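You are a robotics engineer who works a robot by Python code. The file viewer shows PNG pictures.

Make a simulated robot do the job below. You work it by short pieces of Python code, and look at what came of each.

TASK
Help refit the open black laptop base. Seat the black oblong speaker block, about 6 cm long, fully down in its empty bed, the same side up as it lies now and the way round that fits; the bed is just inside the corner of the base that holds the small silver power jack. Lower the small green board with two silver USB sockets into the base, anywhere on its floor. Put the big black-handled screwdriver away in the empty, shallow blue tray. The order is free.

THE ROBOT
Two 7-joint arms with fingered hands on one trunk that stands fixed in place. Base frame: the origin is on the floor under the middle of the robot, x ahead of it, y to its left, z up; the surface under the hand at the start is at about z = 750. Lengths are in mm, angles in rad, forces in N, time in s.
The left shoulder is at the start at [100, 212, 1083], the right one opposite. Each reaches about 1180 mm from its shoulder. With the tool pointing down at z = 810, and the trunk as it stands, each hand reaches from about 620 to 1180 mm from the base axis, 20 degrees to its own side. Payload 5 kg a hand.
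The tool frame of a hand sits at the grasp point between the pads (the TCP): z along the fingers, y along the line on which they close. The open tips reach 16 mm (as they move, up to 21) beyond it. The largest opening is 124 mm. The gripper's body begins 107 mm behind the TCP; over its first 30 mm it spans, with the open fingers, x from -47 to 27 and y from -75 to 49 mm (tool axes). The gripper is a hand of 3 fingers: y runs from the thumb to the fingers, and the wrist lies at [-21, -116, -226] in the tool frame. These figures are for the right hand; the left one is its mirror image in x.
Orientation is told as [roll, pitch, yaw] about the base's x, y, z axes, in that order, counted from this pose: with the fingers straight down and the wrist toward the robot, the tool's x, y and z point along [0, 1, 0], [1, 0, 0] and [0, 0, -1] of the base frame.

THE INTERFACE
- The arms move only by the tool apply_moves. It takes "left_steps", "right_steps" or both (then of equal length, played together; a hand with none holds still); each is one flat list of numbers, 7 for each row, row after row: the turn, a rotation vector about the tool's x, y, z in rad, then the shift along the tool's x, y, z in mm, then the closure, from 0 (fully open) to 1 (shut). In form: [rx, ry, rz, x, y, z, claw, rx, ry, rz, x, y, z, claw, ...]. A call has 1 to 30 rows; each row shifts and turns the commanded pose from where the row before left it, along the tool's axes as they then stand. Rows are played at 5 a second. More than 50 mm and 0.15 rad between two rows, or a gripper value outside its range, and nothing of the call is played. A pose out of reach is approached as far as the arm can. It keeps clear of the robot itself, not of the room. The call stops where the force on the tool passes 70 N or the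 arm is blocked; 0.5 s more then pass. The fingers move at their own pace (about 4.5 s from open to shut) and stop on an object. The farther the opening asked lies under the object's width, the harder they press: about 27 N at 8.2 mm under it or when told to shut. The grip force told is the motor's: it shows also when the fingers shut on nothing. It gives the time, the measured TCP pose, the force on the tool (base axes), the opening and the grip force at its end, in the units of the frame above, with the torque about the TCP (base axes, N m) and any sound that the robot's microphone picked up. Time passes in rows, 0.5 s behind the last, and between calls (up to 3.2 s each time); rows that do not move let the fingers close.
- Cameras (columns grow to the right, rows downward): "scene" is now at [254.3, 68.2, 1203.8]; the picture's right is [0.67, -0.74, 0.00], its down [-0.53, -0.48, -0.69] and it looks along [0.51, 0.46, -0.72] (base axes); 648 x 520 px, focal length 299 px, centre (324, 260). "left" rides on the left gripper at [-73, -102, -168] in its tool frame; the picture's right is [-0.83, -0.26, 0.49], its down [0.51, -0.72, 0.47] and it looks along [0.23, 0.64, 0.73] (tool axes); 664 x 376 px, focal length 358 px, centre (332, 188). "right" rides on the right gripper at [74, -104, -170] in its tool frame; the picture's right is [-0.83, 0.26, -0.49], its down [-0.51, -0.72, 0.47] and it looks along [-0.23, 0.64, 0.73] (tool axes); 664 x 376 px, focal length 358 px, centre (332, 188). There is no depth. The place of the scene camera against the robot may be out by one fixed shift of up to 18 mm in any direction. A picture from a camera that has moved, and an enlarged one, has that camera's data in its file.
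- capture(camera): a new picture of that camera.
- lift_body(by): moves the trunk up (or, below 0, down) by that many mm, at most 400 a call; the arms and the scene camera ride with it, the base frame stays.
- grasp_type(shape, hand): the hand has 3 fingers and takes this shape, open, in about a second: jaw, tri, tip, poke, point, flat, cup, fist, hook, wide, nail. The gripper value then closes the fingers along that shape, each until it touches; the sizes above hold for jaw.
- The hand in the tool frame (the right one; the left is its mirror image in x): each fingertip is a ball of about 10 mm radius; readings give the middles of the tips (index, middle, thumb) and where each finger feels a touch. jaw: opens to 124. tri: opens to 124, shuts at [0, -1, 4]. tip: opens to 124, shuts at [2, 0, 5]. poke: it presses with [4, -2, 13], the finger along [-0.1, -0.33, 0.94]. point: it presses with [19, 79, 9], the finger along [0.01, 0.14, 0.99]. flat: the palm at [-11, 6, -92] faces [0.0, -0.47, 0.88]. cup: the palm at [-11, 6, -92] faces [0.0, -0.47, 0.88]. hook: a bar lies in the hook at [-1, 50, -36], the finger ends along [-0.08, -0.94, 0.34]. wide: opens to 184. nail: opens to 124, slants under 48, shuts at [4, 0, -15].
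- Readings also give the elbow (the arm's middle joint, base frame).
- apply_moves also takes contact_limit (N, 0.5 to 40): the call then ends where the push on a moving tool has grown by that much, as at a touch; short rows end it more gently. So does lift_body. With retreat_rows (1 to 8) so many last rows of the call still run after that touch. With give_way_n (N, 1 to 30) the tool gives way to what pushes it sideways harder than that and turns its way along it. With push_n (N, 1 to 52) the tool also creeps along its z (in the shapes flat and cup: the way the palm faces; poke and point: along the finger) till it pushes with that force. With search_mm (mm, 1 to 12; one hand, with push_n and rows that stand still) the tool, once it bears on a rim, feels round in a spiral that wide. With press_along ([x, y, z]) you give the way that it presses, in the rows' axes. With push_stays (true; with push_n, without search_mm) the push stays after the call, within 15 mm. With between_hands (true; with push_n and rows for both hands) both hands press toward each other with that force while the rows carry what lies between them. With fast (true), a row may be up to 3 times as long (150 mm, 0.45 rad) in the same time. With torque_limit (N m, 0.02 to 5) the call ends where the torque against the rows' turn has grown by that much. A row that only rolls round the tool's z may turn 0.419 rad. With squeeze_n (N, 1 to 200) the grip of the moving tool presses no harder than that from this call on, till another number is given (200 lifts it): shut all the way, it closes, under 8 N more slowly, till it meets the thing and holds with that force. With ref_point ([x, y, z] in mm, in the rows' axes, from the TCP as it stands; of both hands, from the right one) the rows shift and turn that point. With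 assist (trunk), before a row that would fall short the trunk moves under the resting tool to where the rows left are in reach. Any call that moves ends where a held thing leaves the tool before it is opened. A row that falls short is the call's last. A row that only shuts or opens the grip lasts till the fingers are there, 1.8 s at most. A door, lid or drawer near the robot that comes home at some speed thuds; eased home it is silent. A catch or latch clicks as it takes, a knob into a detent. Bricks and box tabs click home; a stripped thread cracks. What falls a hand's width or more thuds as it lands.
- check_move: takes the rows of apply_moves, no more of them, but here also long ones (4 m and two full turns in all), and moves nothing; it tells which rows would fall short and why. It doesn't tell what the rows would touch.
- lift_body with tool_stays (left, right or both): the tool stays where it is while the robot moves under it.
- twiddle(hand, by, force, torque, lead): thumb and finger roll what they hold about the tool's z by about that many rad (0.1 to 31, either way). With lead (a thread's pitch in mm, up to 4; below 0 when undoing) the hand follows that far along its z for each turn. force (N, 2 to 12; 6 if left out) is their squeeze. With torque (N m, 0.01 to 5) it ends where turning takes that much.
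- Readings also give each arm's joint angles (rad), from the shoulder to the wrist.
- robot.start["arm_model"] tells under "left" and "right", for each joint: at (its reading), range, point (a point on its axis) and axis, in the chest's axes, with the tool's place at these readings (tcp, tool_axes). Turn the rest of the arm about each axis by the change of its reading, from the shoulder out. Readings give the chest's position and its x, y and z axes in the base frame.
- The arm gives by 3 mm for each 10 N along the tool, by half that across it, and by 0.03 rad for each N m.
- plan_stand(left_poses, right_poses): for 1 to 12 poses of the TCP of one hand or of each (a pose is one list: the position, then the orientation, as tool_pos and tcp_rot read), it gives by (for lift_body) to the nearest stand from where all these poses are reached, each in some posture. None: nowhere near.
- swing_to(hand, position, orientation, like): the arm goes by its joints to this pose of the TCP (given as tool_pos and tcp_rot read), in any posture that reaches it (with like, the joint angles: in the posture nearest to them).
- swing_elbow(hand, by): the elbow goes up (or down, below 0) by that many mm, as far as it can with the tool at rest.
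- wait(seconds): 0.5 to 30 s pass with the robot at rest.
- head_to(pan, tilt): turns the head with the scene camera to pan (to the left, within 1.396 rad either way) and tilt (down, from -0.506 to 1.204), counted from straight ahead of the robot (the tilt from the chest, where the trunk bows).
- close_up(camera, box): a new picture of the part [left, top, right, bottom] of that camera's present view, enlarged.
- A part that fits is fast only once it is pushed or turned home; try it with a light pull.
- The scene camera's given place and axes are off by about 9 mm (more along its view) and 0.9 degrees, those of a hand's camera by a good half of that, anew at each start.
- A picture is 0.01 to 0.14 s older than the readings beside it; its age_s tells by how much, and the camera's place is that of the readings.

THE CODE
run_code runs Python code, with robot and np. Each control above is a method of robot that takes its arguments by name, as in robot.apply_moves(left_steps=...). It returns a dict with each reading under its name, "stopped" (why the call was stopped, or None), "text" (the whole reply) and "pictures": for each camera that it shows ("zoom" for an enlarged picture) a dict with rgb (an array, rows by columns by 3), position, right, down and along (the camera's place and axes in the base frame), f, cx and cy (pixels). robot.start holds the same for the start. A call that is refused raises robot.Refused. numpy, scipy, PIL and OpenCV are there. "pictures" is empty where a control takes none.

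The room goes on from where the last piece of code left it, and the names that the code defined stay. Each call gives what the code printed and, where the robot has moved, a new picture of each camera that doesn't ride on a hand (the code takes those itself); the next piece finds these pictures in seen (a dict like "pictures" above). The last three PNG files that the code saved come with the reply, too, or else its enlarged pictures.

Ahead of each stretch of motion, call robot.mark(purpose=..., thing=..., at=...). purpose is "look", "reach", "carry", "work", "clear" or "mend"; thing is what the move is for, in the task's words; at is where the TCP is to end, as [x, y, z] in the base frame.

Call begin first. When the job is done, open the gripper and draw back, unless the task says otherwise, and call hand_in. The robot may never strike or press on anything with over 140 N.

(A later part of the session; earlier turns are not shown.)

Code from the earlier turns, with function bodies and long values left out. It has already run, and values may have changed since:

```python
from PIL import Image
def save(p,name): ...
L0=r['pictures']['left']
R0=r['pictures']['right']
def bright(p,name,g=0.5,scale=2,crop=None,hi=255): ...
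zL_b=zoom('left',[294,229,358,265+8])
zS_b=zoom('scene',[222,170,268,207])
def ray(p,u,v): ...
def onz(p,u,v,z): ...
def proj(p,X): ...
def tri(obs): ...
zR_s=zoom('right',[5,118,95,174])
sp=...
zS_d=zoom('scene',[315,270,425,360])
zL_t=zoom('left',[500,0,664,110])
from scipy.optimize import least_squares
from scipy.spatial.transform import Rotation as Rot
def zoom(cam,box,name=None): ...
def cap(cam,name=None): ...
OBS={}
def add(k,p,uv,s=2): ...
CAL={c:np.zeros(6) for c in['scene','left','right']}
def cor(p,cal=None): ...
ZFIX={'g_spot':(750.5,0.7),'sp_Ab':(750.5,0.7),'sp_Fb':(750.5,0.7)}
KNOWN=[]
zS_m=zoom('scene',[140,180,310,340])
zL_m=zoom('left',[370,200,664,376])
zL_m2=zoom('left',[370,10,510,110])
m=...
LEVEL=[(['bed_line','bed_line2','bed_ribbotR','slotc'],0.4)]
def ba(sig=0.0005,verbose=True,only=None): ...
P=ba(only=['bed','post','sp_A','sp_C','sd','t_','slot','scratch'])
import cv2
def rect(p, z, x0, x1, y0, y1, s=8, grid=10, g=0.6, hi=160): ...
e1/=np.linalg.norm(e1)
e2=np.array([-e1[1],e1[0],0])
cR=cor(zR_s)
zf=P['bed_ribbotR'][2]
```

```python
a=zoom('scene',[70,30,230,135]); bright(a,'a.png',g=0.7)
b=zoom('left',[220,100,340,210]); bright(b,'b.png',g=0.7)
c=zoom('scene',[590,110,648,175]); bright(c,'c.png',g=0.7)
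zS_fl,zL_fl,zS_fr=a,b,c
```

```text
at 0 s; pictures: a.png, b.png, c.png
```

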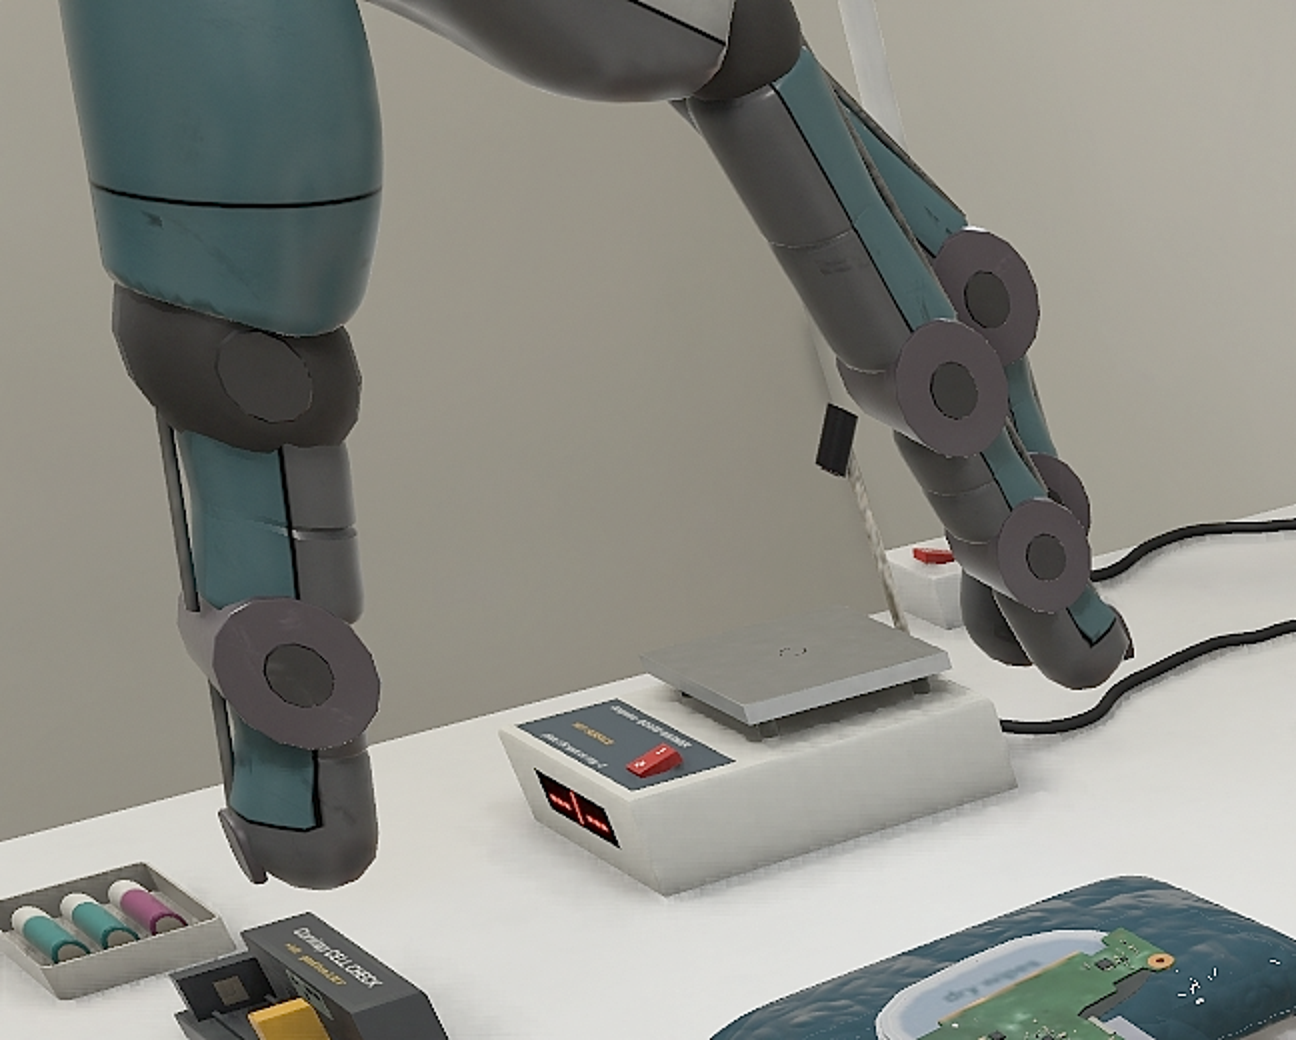

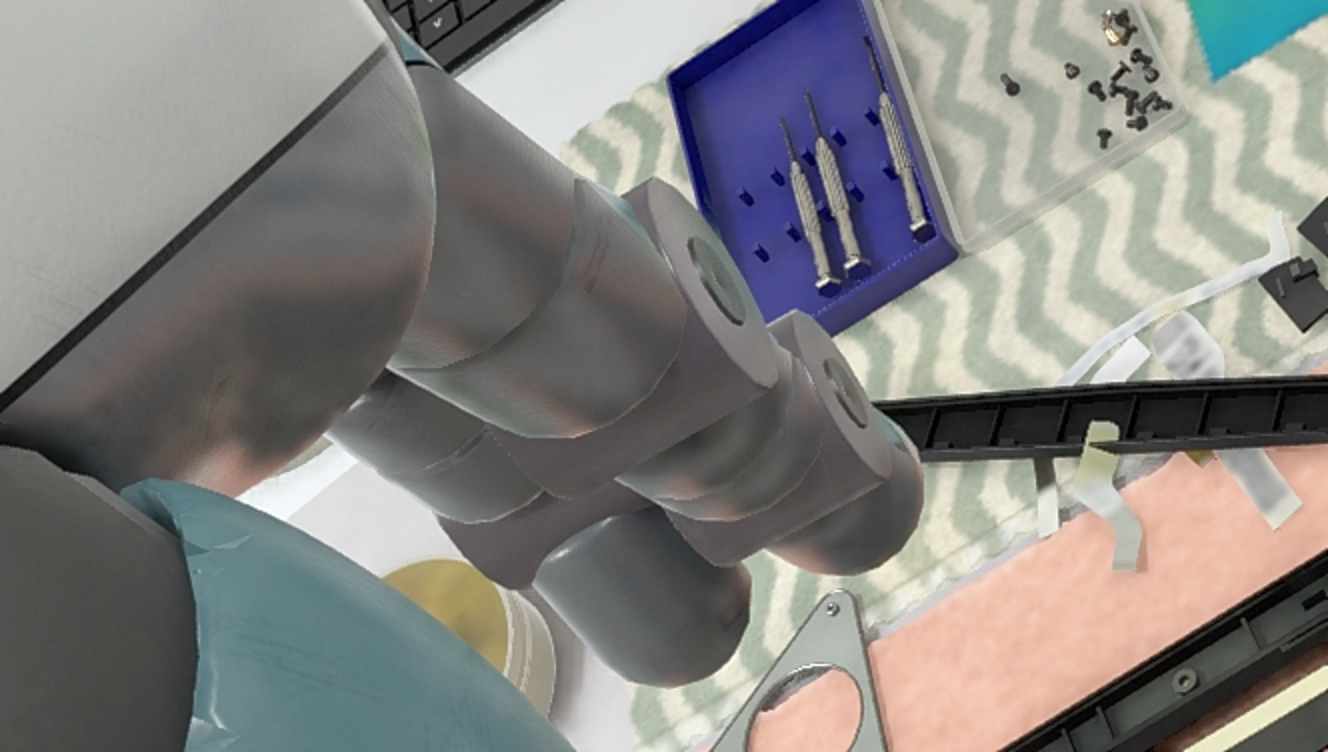

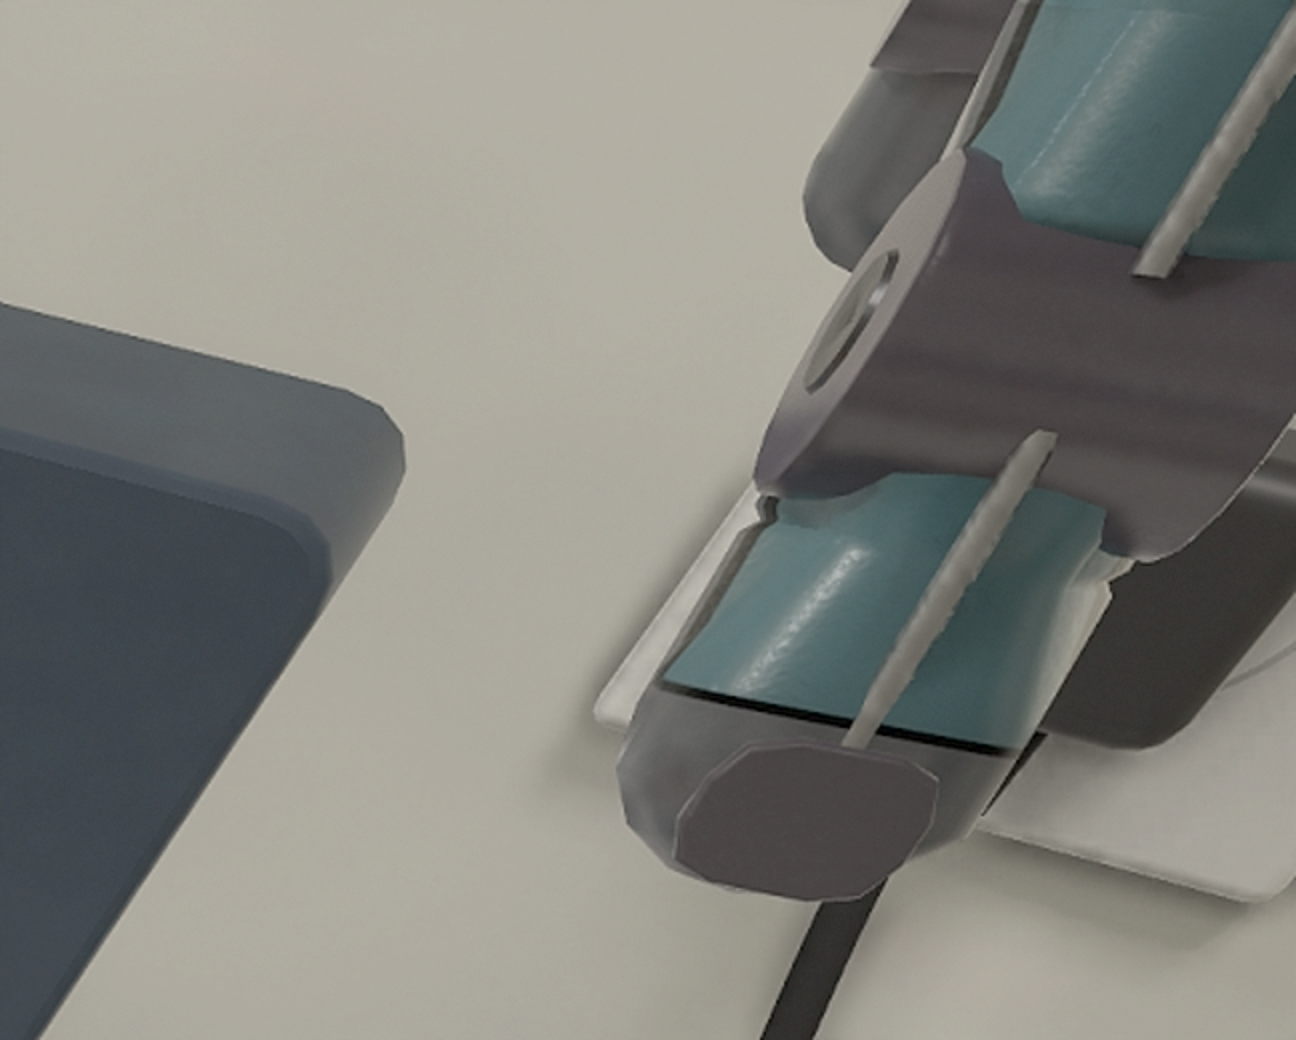

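```python
from scipy.spatial.transform import Slerp
from scipy.interpolate import CubicSpline
RT0=np.array([[0,1,0],[1,0,0],[0,0,-1.]]).T
def Rof(rpy): return Rot.from_euler('xyz',rpy).as_matrix()@RT0
def rpyof(R): return Rot.from_matrix(R@RT0.T).as_euler('xyz')
ST=dict(robot.start)
def upd(r):
    for k,v in r.items():
        if k!='pictures': ST[k]=v
    return r
def pose(h): return np.array(ST[h+'_tool_pos'],float),Rof(ST[h+'_tcp_rot'])
def rows_from(p0,R0_,poses,claws):
    out=[];p,R=p0,R0_
    for (q,Q),c in zip(poses,claws):
        out+=list(Rot.from_matrix(R.T@Q).as_rotvec())+list(R.T@(q-p))+[float(c)];p,R=q,Q
    return [float(x) for x in out]
def bez(pts,t):
    pts=[np.outer(np.ones_like(t),p) for p in pts]
    while len(pts)>1: pts=[a*(1-t[:,None])+b*t[:,None] for a,b in zip(pts[:-1],pts[1:])]
    return pts[0]
def path(p0,R0_,p1,R1,ctrl=(),vmax=38,wmax=0.12,nmin=2,rot=(0,1)):
    t=np.linspace(0,1,400);C=bez([np.array(p0,float)]+[np.array(c,float) for c in ctrl]+[np.array(p1,float)],t)
    s=np.r_[0,np.cumsum(np.linalg.norm(np.diff(C,axis=0),axis=1))];Ln=max(s[-1],1e-9)
    rv=Rot.from_matrix(R0_.T@R1).as_rotvec()
    for n in range(nmin,80):
        v=np.minimum(1,np.minimum(np.arange(n)+.7,n-np.arange(n)-.3)/max(1,min(4,n/3)));u=np.cumsum(v)/v.sum()
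        w=np.clip((u-rot[0])/(rot[1]-rot[0]),0,1)
        if rot!=(0,1): w=0.5*w+0.5*(3*w*w-2*w**3)
        if np.diff(np.r_[0,u]).max()*Ln<=vmax and np.diff(np.r_[0,w]).max()*np.linalg.norm(rv)<=wmax: break
    return [(np.array([np.interp(ui*Ln,s,C[:,j]) for j in range(3)]),R0_@Rot.from_rotvec(rv*wi).as_matrix()) for ui,wi in zip(u,w)]
def plan(h,p1,rpy,claw,start=None,**kw):
    p0,R0_=start or pose(h)
    ps=path(p0,R0_,p1,Rof(rpy),**kw)
    cl=[claw]*len(ps) if np.isscalar(claw) else [claw(i,len(ps)) for i in range(len(ps))]
    return rows_from(p0,R0_,ps,cl)
def show(r,h):
    print('stopped:',r['stopped'],'t',r.get('time_s'))
    for k,v in r.items():
        if k.startswith(h) or k not in robot.start: print(' ',k,v)
def go(h,rows,**kw):
    r=upd(robot.apply_moves(**{h+'_steps':rows},**kw)); show(r,h); return r
def chk(h,targets,claw=0.5):
    p,R=pose(h)
    r=robot.check_move(**{h+'_steps':rows_from(p,R,[(np.array(t[:3],float),Rof(t[3:])) for t in targets],[claw]*len(targets))}); print(r['text'])
chk('left',[[638,260,830,0,0,0],[638,260,750,0,0,0],[638,260,820,0,0,0],[530,460,820,0,0,0],[530,460,752,0,0,0],[530,460,850,0,0,0],[915,313,830,0,0,-.33],[915,313,750,0,0,-.33],[915,313,850,0,0,-.33],[624,700,830,0,0,0],[624,700,760,0,-0.2,0]])
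cS=cor(zS_d)
for nm,uv,z in [('butt',(265,905),761),('neck',(668,470),761),('tip',(1024,108),761),('hl1',(258,778),761),('hr1',(388,918),761),('hl2',(490,537),761),('hr2',(632,655),761),('sc1',(445,870),766),('sc2',(740,545),766),('sc3',(1140,112),766)]:
    print(nm,onz(cS,uv[0]/2,uv[1]/2,z))
for k in P:
    if k.startswith('g_'): print(k,P[k])
chk('right',[[530,210,850,0,0,0],[530,210,765,0,0,0],[530,210,850,0,0,0],[815,100,850,0,0,1.3],[815,100,768,0,0,1.3]])
chk('right',[[530,210,850,0,0,0],[530,210,765,0,0,0],[530,210,850,0,0,0],[815,160,850,0,0,-1.3],[815,160,768,0,0,-1.3]])
chk('right',[[530,210,850,0,0,1.57],[530,210,765,0,0,1.57],[530,210,850,0,0,1.57],[815,160,850,0,0,0.3],[815,160,768,0,0,0.3]])
```

```text
every row is in reach
left fingertips at the last pose, as now bent (base frame): [[695.0, 692.0, 770.0], [695.0, 717.0, 769.0], [554.0, 701.0, 744.0]]
butt [443.   212.01 761.  ]
neck [538.23 213.12 761.  ]
tip [636.95 211.71 761.  ]
hl1 [457.03 225.2  761.  ]
hr1 [452.83 198.44 761.  ]
hl2 [510.6  225.62 761.  ]
hr2 [508.57 198.2  761.  ]
sc1 [461.27 195.78 766.  ]
sc2 [531.38 196.08 766.  ]
sc3 [644.76 195.72 766.  ]
g_u1fl [617.69 279.35 755.24]
g_u1fr [617.63 267.95 756.15]
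g_u1bl [630.03 279.79 757.14]
g_u1br [630.22 268.13 757.6 ]
g_u2fl [617.96 264.49 755.85]
g_u2fr [618.18 253.01 756.04]
g_u2bl [630.58 264.87 757.45]
g_u2br [630.82 253.26 757.69]
g_u2frb [618.83 252.77 749.89]
g_u1flb [618.17 279.29 749.25]
g_hole [641.82 274.6  752.68]
g_ring [634.84 245.57 752.07]
g_c1 [657.68 262.21 754.62]
g_c2 [658.18 255.98 754.7 ]
g_c3 [658.23 252.33 754.92]
g_blk [654.84 238.33 757.59]
g_blk2 [641.82 238.55 756.24]
g_c0 [641.06 278.18 752.34]
g_spot [684.46 264.07 749.91]
every row is in reach
right fingertips at the last pose, as now bent (base frame): [[825.0, 172.0, 764.0], [850.0, 166.0, 763.0], [796.0, 32.0, 766.0]]
every row is in reach
right fingertips at the last pose, as now bent (base frame): [[843.0, 95.0, 764.0], [819.0, 87.0, 763.0], [796.0, 230.0, 766.0]]
every row is in reach
right fingertips at the last pose, as now bent (base frame): [[880.0, 191.0, 764.0], [889.0, 167.0, 763.0], [746.0, 140.0, 766.0]]
at 0 s; pictures: scene
```

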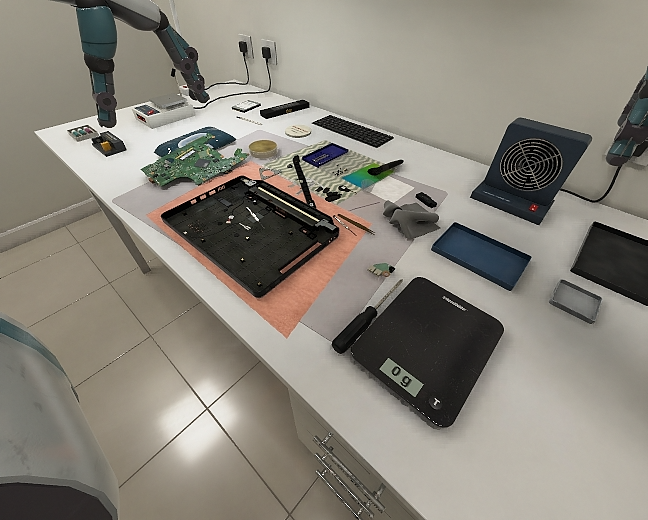

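```python
robot.mark(purpose='reach',thing='small green board with two USB sockets',at=[638,263,748])
r=upd(robot.grasp_type(shape='nail',hand='left')); show(r,'left')
rows=plan('left',[638,263,805],[0,0,0],0.58,ctrl=[[630,275,930]])
print(len(rows)//7)
r=go('left',rows)
L1=cap('left'); bright(L1,'a.png',g=0.8)
zS1=zoom('scene',[340,205,450,295]); bright(zS1,'b.png',g=0.7)
```

```text
stopped: None t 0.9
  left_tool_pos [440.1, 581.8, 1038.8]
  left_tcp_rot [-0.002, 0.001, 0.001]
  left_ft_force [0.0, 0.2, -0.4]
  left_torque [-0.01, 0.02, 0.02]
  left_width 119.1
  left_gripper_force 0.1
  left_shape nail
  left_fingertips [[-1.0, 66.5, 4.6], [13.0, -3.9, -50.4], [-0.2, -71.9, 1.7]]
  left_joint angles [0.258, 1.141, 1.222, 2.19, 1.48, -1.826, 0.216]
  left_elbow [49.9, 661.1, 920.5]
16
stopped: None t 4.6
  left_tool_pos [637.6, 260.1, 804.4]
  left_tcp_rot [-0.002, 0.001, 0.001]
  left_ft_force [0.4, 0.0, -0.7]
  left_torque [0.01, 0.01, 0.01]
  left_width 51.8
  left_gripper_force 0.2
  left_shape nail
  left_fingertips [[-1.9, 35.1, -12.0], [12.6, -5.0, -56.3], [-1.9, -35.9, -12.8]]
  left_joint angles [-0.286, 2.04, 0.674, 2.327, 0.869, -0.967, 1.452]
  left_elbow [305.5, 626.5, 1203.4]
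  left joints allow a turn about the tool's z of [0.698, -1.745]
at 5 s; pictures: scene, a.png, b.png
```

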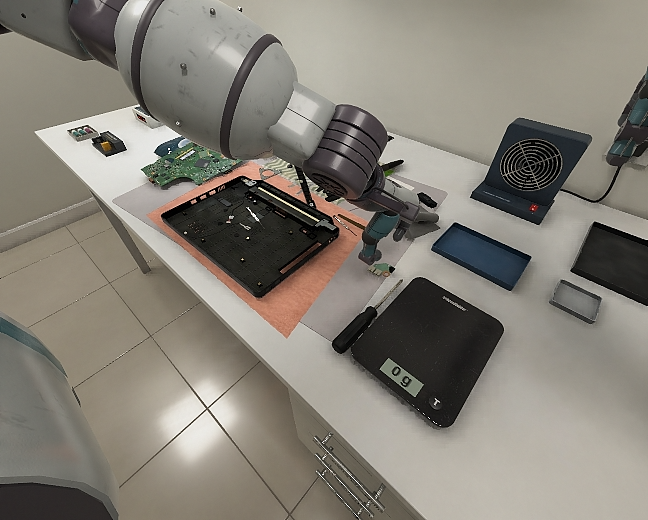

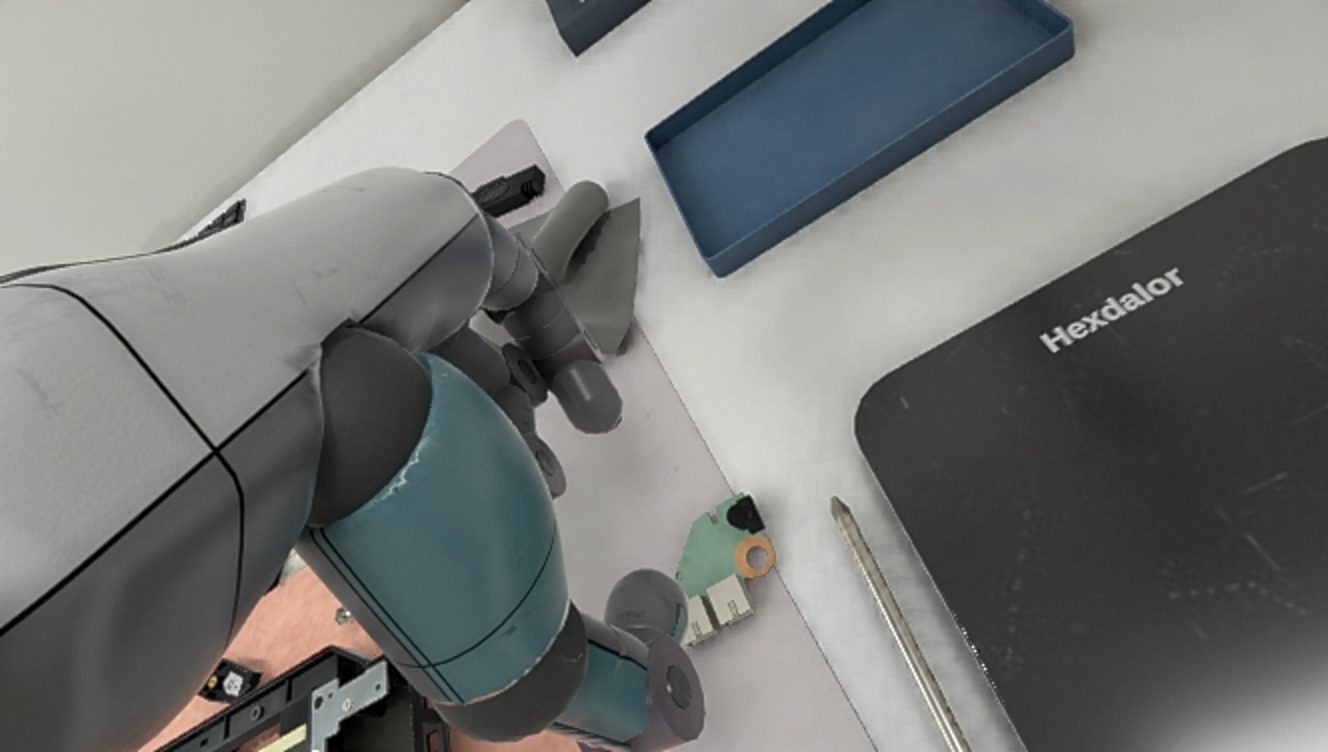

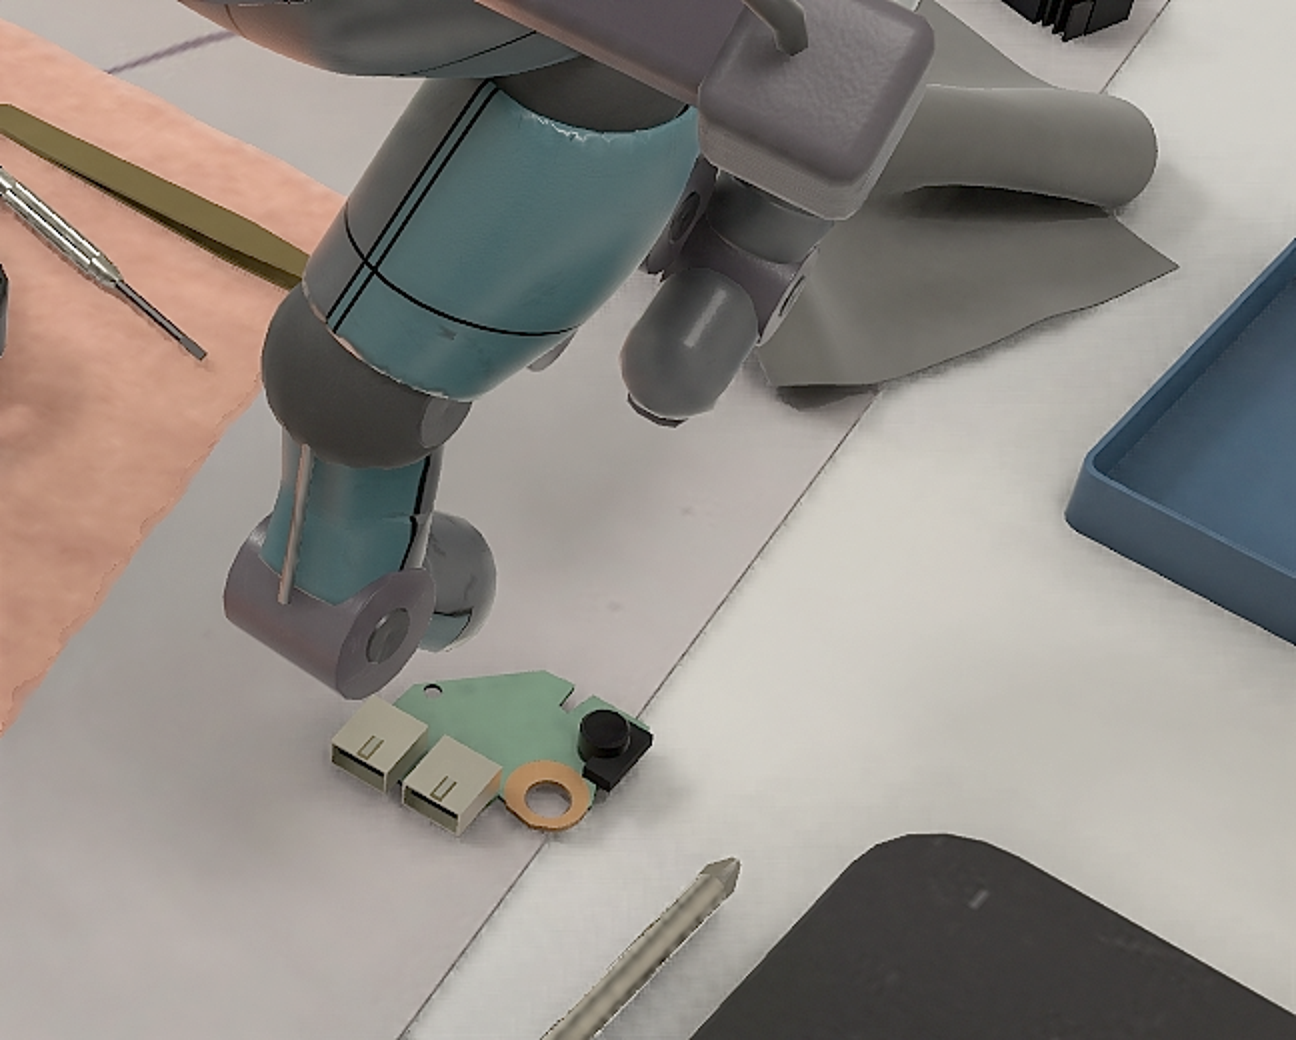

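```python
r=robot.capture(camera='left'); print(r['text']); print([k for k in r]); print({k:v for k,v in r['pictures']['left'].items() if k!='rgb'}); print({k:v for k,v in L1.items() if k!='rgb'})
print({k:v for k,v in zS1.items() if k!='rgb'})
zL1_g=zoom('left',[295,235,440,330]); bright(zL1_g,'a.png',g=0.8)
zL1_t=zoom('left',[225,50,385,145]); bright(zL1_t,'b.png',g=0.6)
zL1_f=zoom('left',[255,170,345,225]); bright(zL1_f,'c.png',g=0.7)
print(zL1_g['position'],zL1_f['position'])
```

```text
taken
['stopped', 'text', 'taken', 'pictures']
{'position': array([535.4, 189.2, 971.8]), 'right': array([-0.26, -0.83, -0.49]), 'down': array([-0.72,  0.51, -0.47]), 'along': array([ 0.64,  0.23, -0.73]), 'f': 358.1, 'cx': 332.0, 'cy': 188.0, 'age_s': 0.108}
{'position': array([535.4, 189.2, 971.8]), 'right': array([-0.26, -0.83, -0.49]), 'down': array([-0.72,  0.51, -0.47]), 'along': array([ 0.64,  0.23, -0.73]), 'f': 358.1, 'cx': 332.0, 'cy': 188.0, 'age_s': 0.108, 'cam': 'left'}
{'position': array([ 254.2,   68.2, 1204.1]), 'right': array([ 0.67, -0.74,  0.  ]), 'down': array([-0.53, -0.48, -0.69]), 'along': array([ 0.51,  0.47, -0.72]), 'f': 1725.2, 'cx': -86.2, 'cy': 317.8, 'age_s': 0.084, 'cam': 'scene'}
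[535.4 189.2 971.8] [535.4 189.2 971.8]
at 5 s; pictures: a.png, b.png, c.png
```

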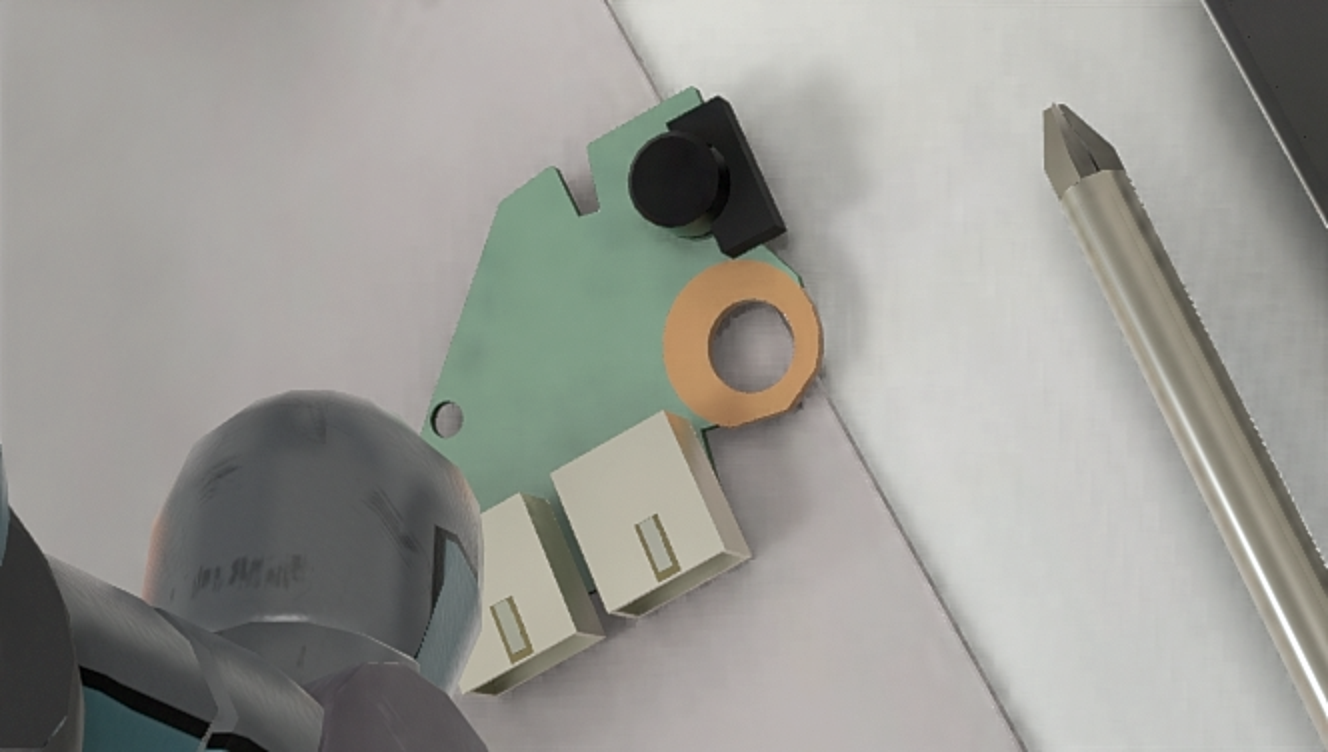

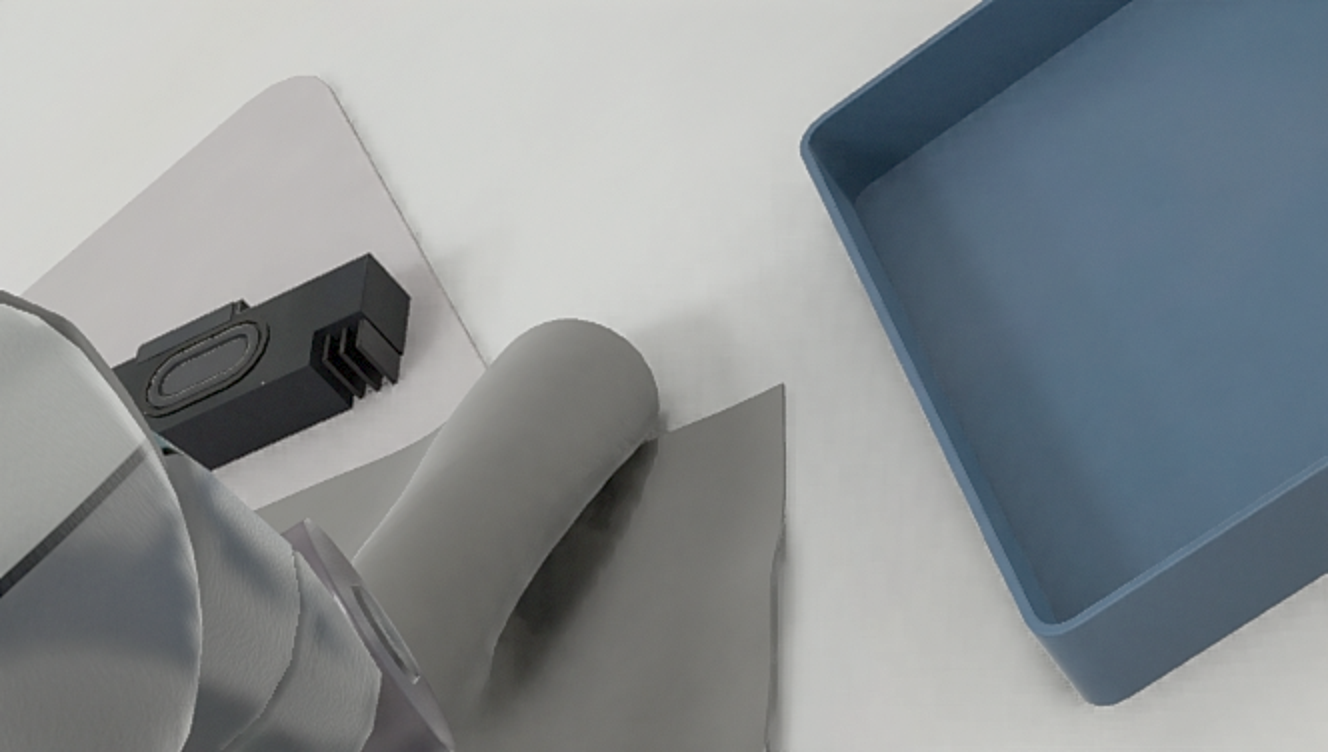

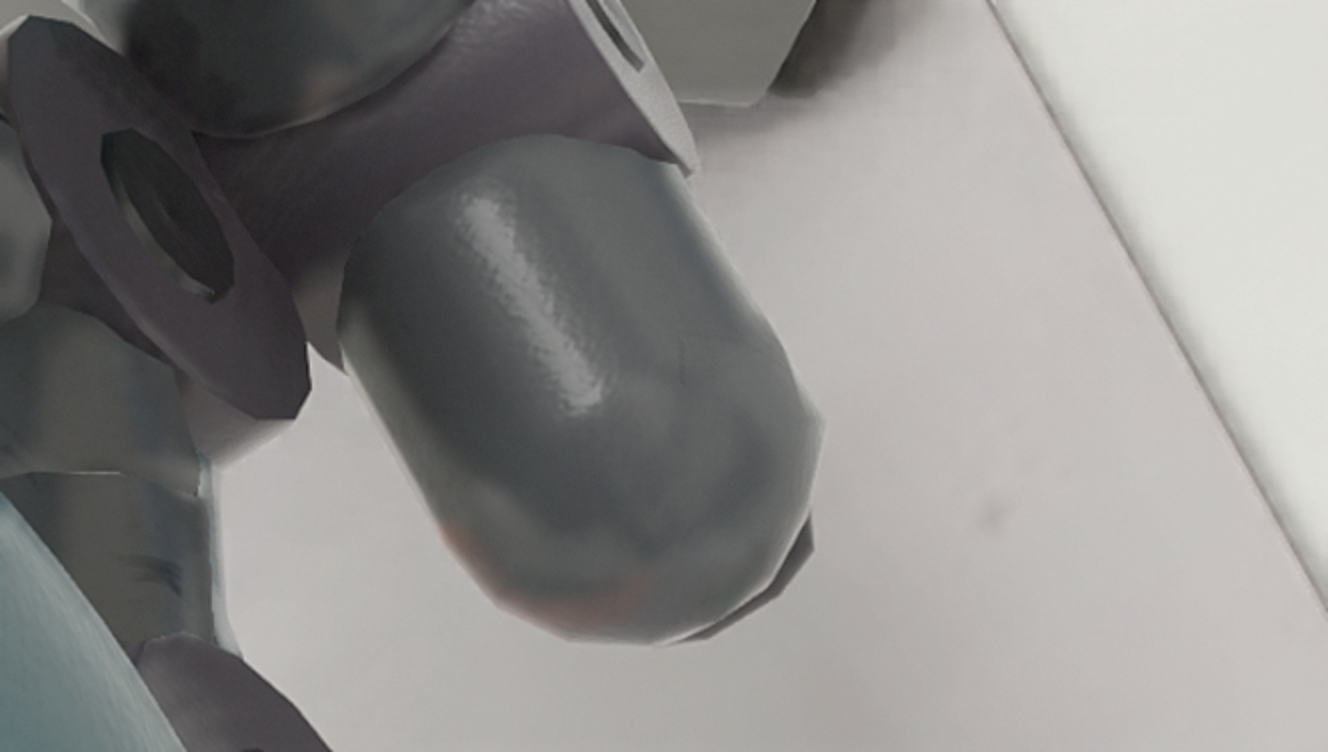

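```python
HE={}
for h,p in (('left',L0),('right',R0)):
    tp=np.array(robot.start[h+'_tool_pos']);TR=Rof(robot.start[h+'_tcp_rot'])
    HE[h]=(TR.T@(p['position']-tp),TR.T@np.array([p['right'],p['down'],p['along']]).T); print(h,HE[h][0])
def tool_of(p):
    t,Rc=HE[p['cam']];TR=np.array([p['right'],p['down'],p['along']]).T@Rc.T
    U,_,Vt=np.linalg.svd(TR);TR=U@Vt
    return p['position']-TR@t,TR
def sync(h):
    tp,TR=tool_of(cap(h));ST[h+'_tool_pos']=tp;ST[h+'_tcp_rot']=rpyof(TR);print('sync',tp,np.round(rpyof(TR),4).tolist())
sync('left')
for k,uv in {'g_u1fr':(577,631),'g_u1br':(521,492),'g_u2fl':(608,613),'g_u2fr':(727,551),'g_u2bl':(550,474),'g_u2br':(666,410),'g_u2frb':(752,557),'g_u1flb':(493,696),'g_hole':(446,419),'g_ring':(751,346),'g_c1':(499,204),'g_c2':(554,166),'g_c3':(587,146),'g_blk':(720,96),'g_blk2':(776,226),'sd_tip':(1054,104)}.items(): add(k,zL1_g,uv)
for k,uv in {'sp_C':(369,253),'sp_D':(360,311),'sp_Fb':(352,407),'sp_b2':(242,300),'cl2':(784,383),'t_fl':(804,145),'t_nl':(1047,631)}.items(): add(k,zL1_t,uv)
add('g_spot',zL1_f,(992,515))
tp,TR=pose('left');ft=np.array(ST['left_fingertips'])
I=tp+TR@ft[0];T=tp+TR@ft[2]
print(proj(cor(zL1_f),I)*2,proj(cor(zL1_g),T)*2,proj(cor(zS1),I)*2,proj(cor(zS1),T)*2)
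P=ba(only=['g_u2','g_c','sp_C','sd','t_'])
print(proj(cor(zL1_f),I)*2,proj(cor(zL1_g),T)*2,proj(cor(zS1),I)*2,proj(cor(zS1),T)*2)
KNOWN[:]=[(zL1_f,617/2,445/2,I,0.003),(zL1_g,318/2,555/2,T,0.004),(zS1,670/2,368/2,I,0.0015),(zS1,440/2,570/2,T,0.003)]
P=ba(only=['g_u2','g_c','sp_C','sd','t_','bed_pad'])
print(proj(cor(zL1_f),I)*2,proj(cor(zL1_g),T)*2,proj(cor(zS1),I)*2,proj(cor(zS1),T)*2)
```

```text
left [ -73.03 -102.04 -165.65]
right [  73.63 -103.84 -169.77]
sync [637.14 261.98 805.85] [-0.0025, 0.0011, 0.0016]
[614.16 460.14] [323.47 591.62] [665.86 366.63] [418.74 585.39]
cost 9138.306233868205 134
scene [-5.01  1.45 16.75] [ 0.37  0.57 -0.32] sd [2.27 1.78 1.94] [0.12 0.11 0.05]
left [ 2.19 -1.4  -4.21] [-0.18  0.55  0.09] sd [1.76 1.94 1.71] [0.11 0.07 0.07]
right [-3.17  0.06  5.15] [-0.53  0.28 -0.01] sd [1.87 1.97 1.74] [0.16 0.2  0.16]
sp_C [913.05 280.32 758.49] [0.1, 0.29, 0.87, 1.1] [2.41 2.01 0.52]
g_u2fl [618.47 264.66 753.96] [0.04, 0.34, 0.36] [2.38 2.02 0.65]
g_u2fr [618.62 253.14 754.02] [0.14, 0.33, 0.46] [2.38 2.02 0.66]
g_u2bl [630.87 265.03 755.58] [0.33, 0.26, 0.51] [2.38 2.02 0.64]
g_u2br [631.14 253.36 755.63] [0.28, 0.31, 0.55] [2.38 2.02 0.65]
g_u2frb [619.4  253.02 748.1 ] [0.21, 0.12, 0.26] [2.38 2.02 0.66]
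g_c1 [657.58 262.38 752.79] [0.44, 0.36, 0.72] [2.38 2.02 0.62]
g_c2 [658.22 256.13 752.82] [0.21, 0.43, 0.6] [2.38 2.02 0.62]
g_c3 [658.28 252.47 753.  ] [0.33, 0.34, 0.62] [2.38 2.02 0.63]
g_c0 [641.96 278.3  750.58] [0.06, 0.06] [2.41 2.03 0.7 ]
t_nl [762.32 214.43 760.51] [0.9, 0.21, 0.47, 1.22] [2.35 2.   0.56]
t_fl [868.93 214.45 758.6 ] [1.09, 0.74, 1.14] [2.38 2.   0.55]
t_fr [865.73  47.95 762.42] [0.12, 0.12] [2.39 2.05 0.89]
t_nr [760.72  49.74 762.49] [0.2, 0.2] [2.32 2.03 0.87]
sd_tip [637.46 212.1  758.93] [0.36, 0.14, 0.38] [2.36 2.02 0.67]
[585.87 477.04] [310.59 620.72] [664.72 359.49] [416.   580.01]
cost 9154.133660340658 142
scene [-7.04  1.17 15.61] [ 0.33  0.52 -0.33] sd [1.07 1.16 1.17] [0.11 0.1  0.05]
left [ 1.3   0.45 -5.69] [-0.22  0.57  0.06] sd [0.48 0.59 0.81] [0.1  0.07 0.07]
right [-4.21  0.22  3.56] [-0.57  0.2  -0.05] sd [1.37 1.4  1.26] [0.15 0.19 0.15]
bed_pad1 [622.14 719.23 754.5 ] [0.02, 0.02] [1.49 0.92 1.16]
sp_C [910.85 281.81 758.75] [0.09, 0.29, 0.86, 1.09] [0.78 0.52 0.51]
g_u2fl [616.22 265.98 754.45] [0.04, 0.34, 0.37] [0.71 0.55 0.63]
g_u2fr [616.38 254.46 754.51] [0.15, 0.34, 0.47] [0.7  0.55 0.64]
g_u2bl [628.63 266.36 756.06] [0.33, 0.26, 0.52] [0.71 0.54 0.62]
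g_u2br [628.91 254.69 756.12] [0.29, 0.31, 0.56] [0.7  0.54 0.63]
g_u2frb [617.16 254.34 748.59] [0.22, 0.13, 0.27] [0.71 0.55 0.64]
g_c1 [655.35 263.72 753.25] [0.45, 0.36, 0.72] [0.72 0.53 0.6 ]
g_c2 [655.99 257.48 753.29] [0.22, 0.43, 0.61] [0.72 0.53 0.61]
g_c3 [656.06 253.81 753.46] [0.34, 0.33, 0.62] [0.71 0.53 0.61]
g_c0 [639.72 279.64 751.06] [0.07, 0.07] [0.78 0.56 0.69]
t_nl [760.17 215.83 760.89] [0.9, 0.21, 0.46, 1.21] [0.72 0.49 0.54]
t_fl [866.76 215.9  758.92] [1.08, 0.75, 1.14] [0.78 0.5  0.54]
t_fr [863.67  49.38 762.76] [0.11, 0.11] [0.95 0.57 0.88]
t_nr [758.68  51.09 762.89] [0.2, 0.2] [0.82 0.55 0.86]
sd_tip [635.27 213.42 759.41] [0.37, 0.15, 0.39] [0.68 0.53 0.66]
[606.51 430.25] [323.62 579.91] [678.36 359.01] [430.78 579.26]
at 5 s; pictures: none, as the robot has not moved
```

```python
OBS['g_spot'].pop()
add('spot2',zL1_f,(992,515));add('spot2',zL_t,(538,445));add('spot2',zS1,(686,511))
P=ba(only=['g_u2','g_c','sp_C','sd','t_','bed_pad','spot','g_spot'])
print(proj(cor(zL1_f),I)*2,proj(cor(zL1_g),T)*2,proj(cor(zS1),I)*2,proj(cor(zS1),T)*2)
zL1_s=zoom('left',[400,180,560,376]); bright(zL1_s,'a.png',g=0.6)
zL1_t2=zoom('left',[310,0,560,145]); bright(zL1_t2,'b.png',g=0.6)
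```

```text
cost 94.21967907930336 143
scene [-6.08  1.3  11.11] [ 0.27  0.32 -0.36] sd [1.08 1.16 1.18] [0.11 0.1  0.05]
left [  1.53  -2.32 -11.52] [-0.63  0.53  0.07] sd [0.49 0.6  0.83] [0.1  0.07 0.07]
right [-3.57  0.35  1.92] [-0.42  0.17 -0.38] sd [1.37 1.4  1.26] [0.15 0.19 0.15]
bed_pad1 [618.78 719.86 756.07] [0.05, 0.05] [1.49 0.93 1.17]
sp_C [908.82 281.49 760.68] [0.09, 0.19, 0.02, 0.11] [0.79 0.53 0.52]
g_u2fl [613.77 264.83 756.85] [0.22, 0.18, 0.09] [0.72 0.56 0.64]
g_u2fr [614.03 253.23 756.77] [0.1, 0.14, 0.08] [0.71 0.56 0.65]
g_u2bl [626.29 265.24 758.42] [0.11, 0.02, 0.1] [0.72 0.55 0.63]
g_u2br [626.67 253.49 758.34] [0.05, 0.05, 0.09] [0.71 0.55 0.64]
g_u2frb [614.77 253.11 750.81] [0.03, 0.1, 0.12] [0.71 0.56 0.65]
g_c1 [653.21 262.66 755.47] [0.16, 0.04, 0.14] [0.73 0.54 0.61]
g_c2 [653.91 256.38 755.44] [0.11, 0.11, 0.04] [0.72 0.54 0.62]
g_c3 [654.01 252.68 755.58] [0.02, 0.01, 0.02] [0.72 0.54 0.62]
g_c0 [636.87 278.49 753.13] [0.03, 0.03] [0.79 0.57 0.7 ]
g_spot [680.26 264.46 750.35] [0.1, 0.1] [0.74 0.57 0.53]
t_nl [758.76 214.74 762.74] [0.46, 0.18, 0.21, 0.22] [0.73 0.5  0.56]
t_fl [864.82 215.1  761.49] [0.3, 0.58, 0.49] [0.78 0.51 0.55]
t_fr [864.07  48.64 762.45] [0.02, 0.02] [0.96 0.59 0.89]
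t_nr [758.53  49.89 762.83] [0.16, 0.16] [0.82 0.56 0.87]
sd_tip [633.45 211.86 761.17] [0.17, 0.19, 0.2] [0.68 0.55 0.67]
spot2 [710.81 268.28 750.22] [0.04, 0.15, 0.14] [0.76 0.52 0.58]
[617.18 449.54] [323.72 569.61] [678.95 357.41] [432. 576.]
at 5 s; pictures: a.png, b.png
```

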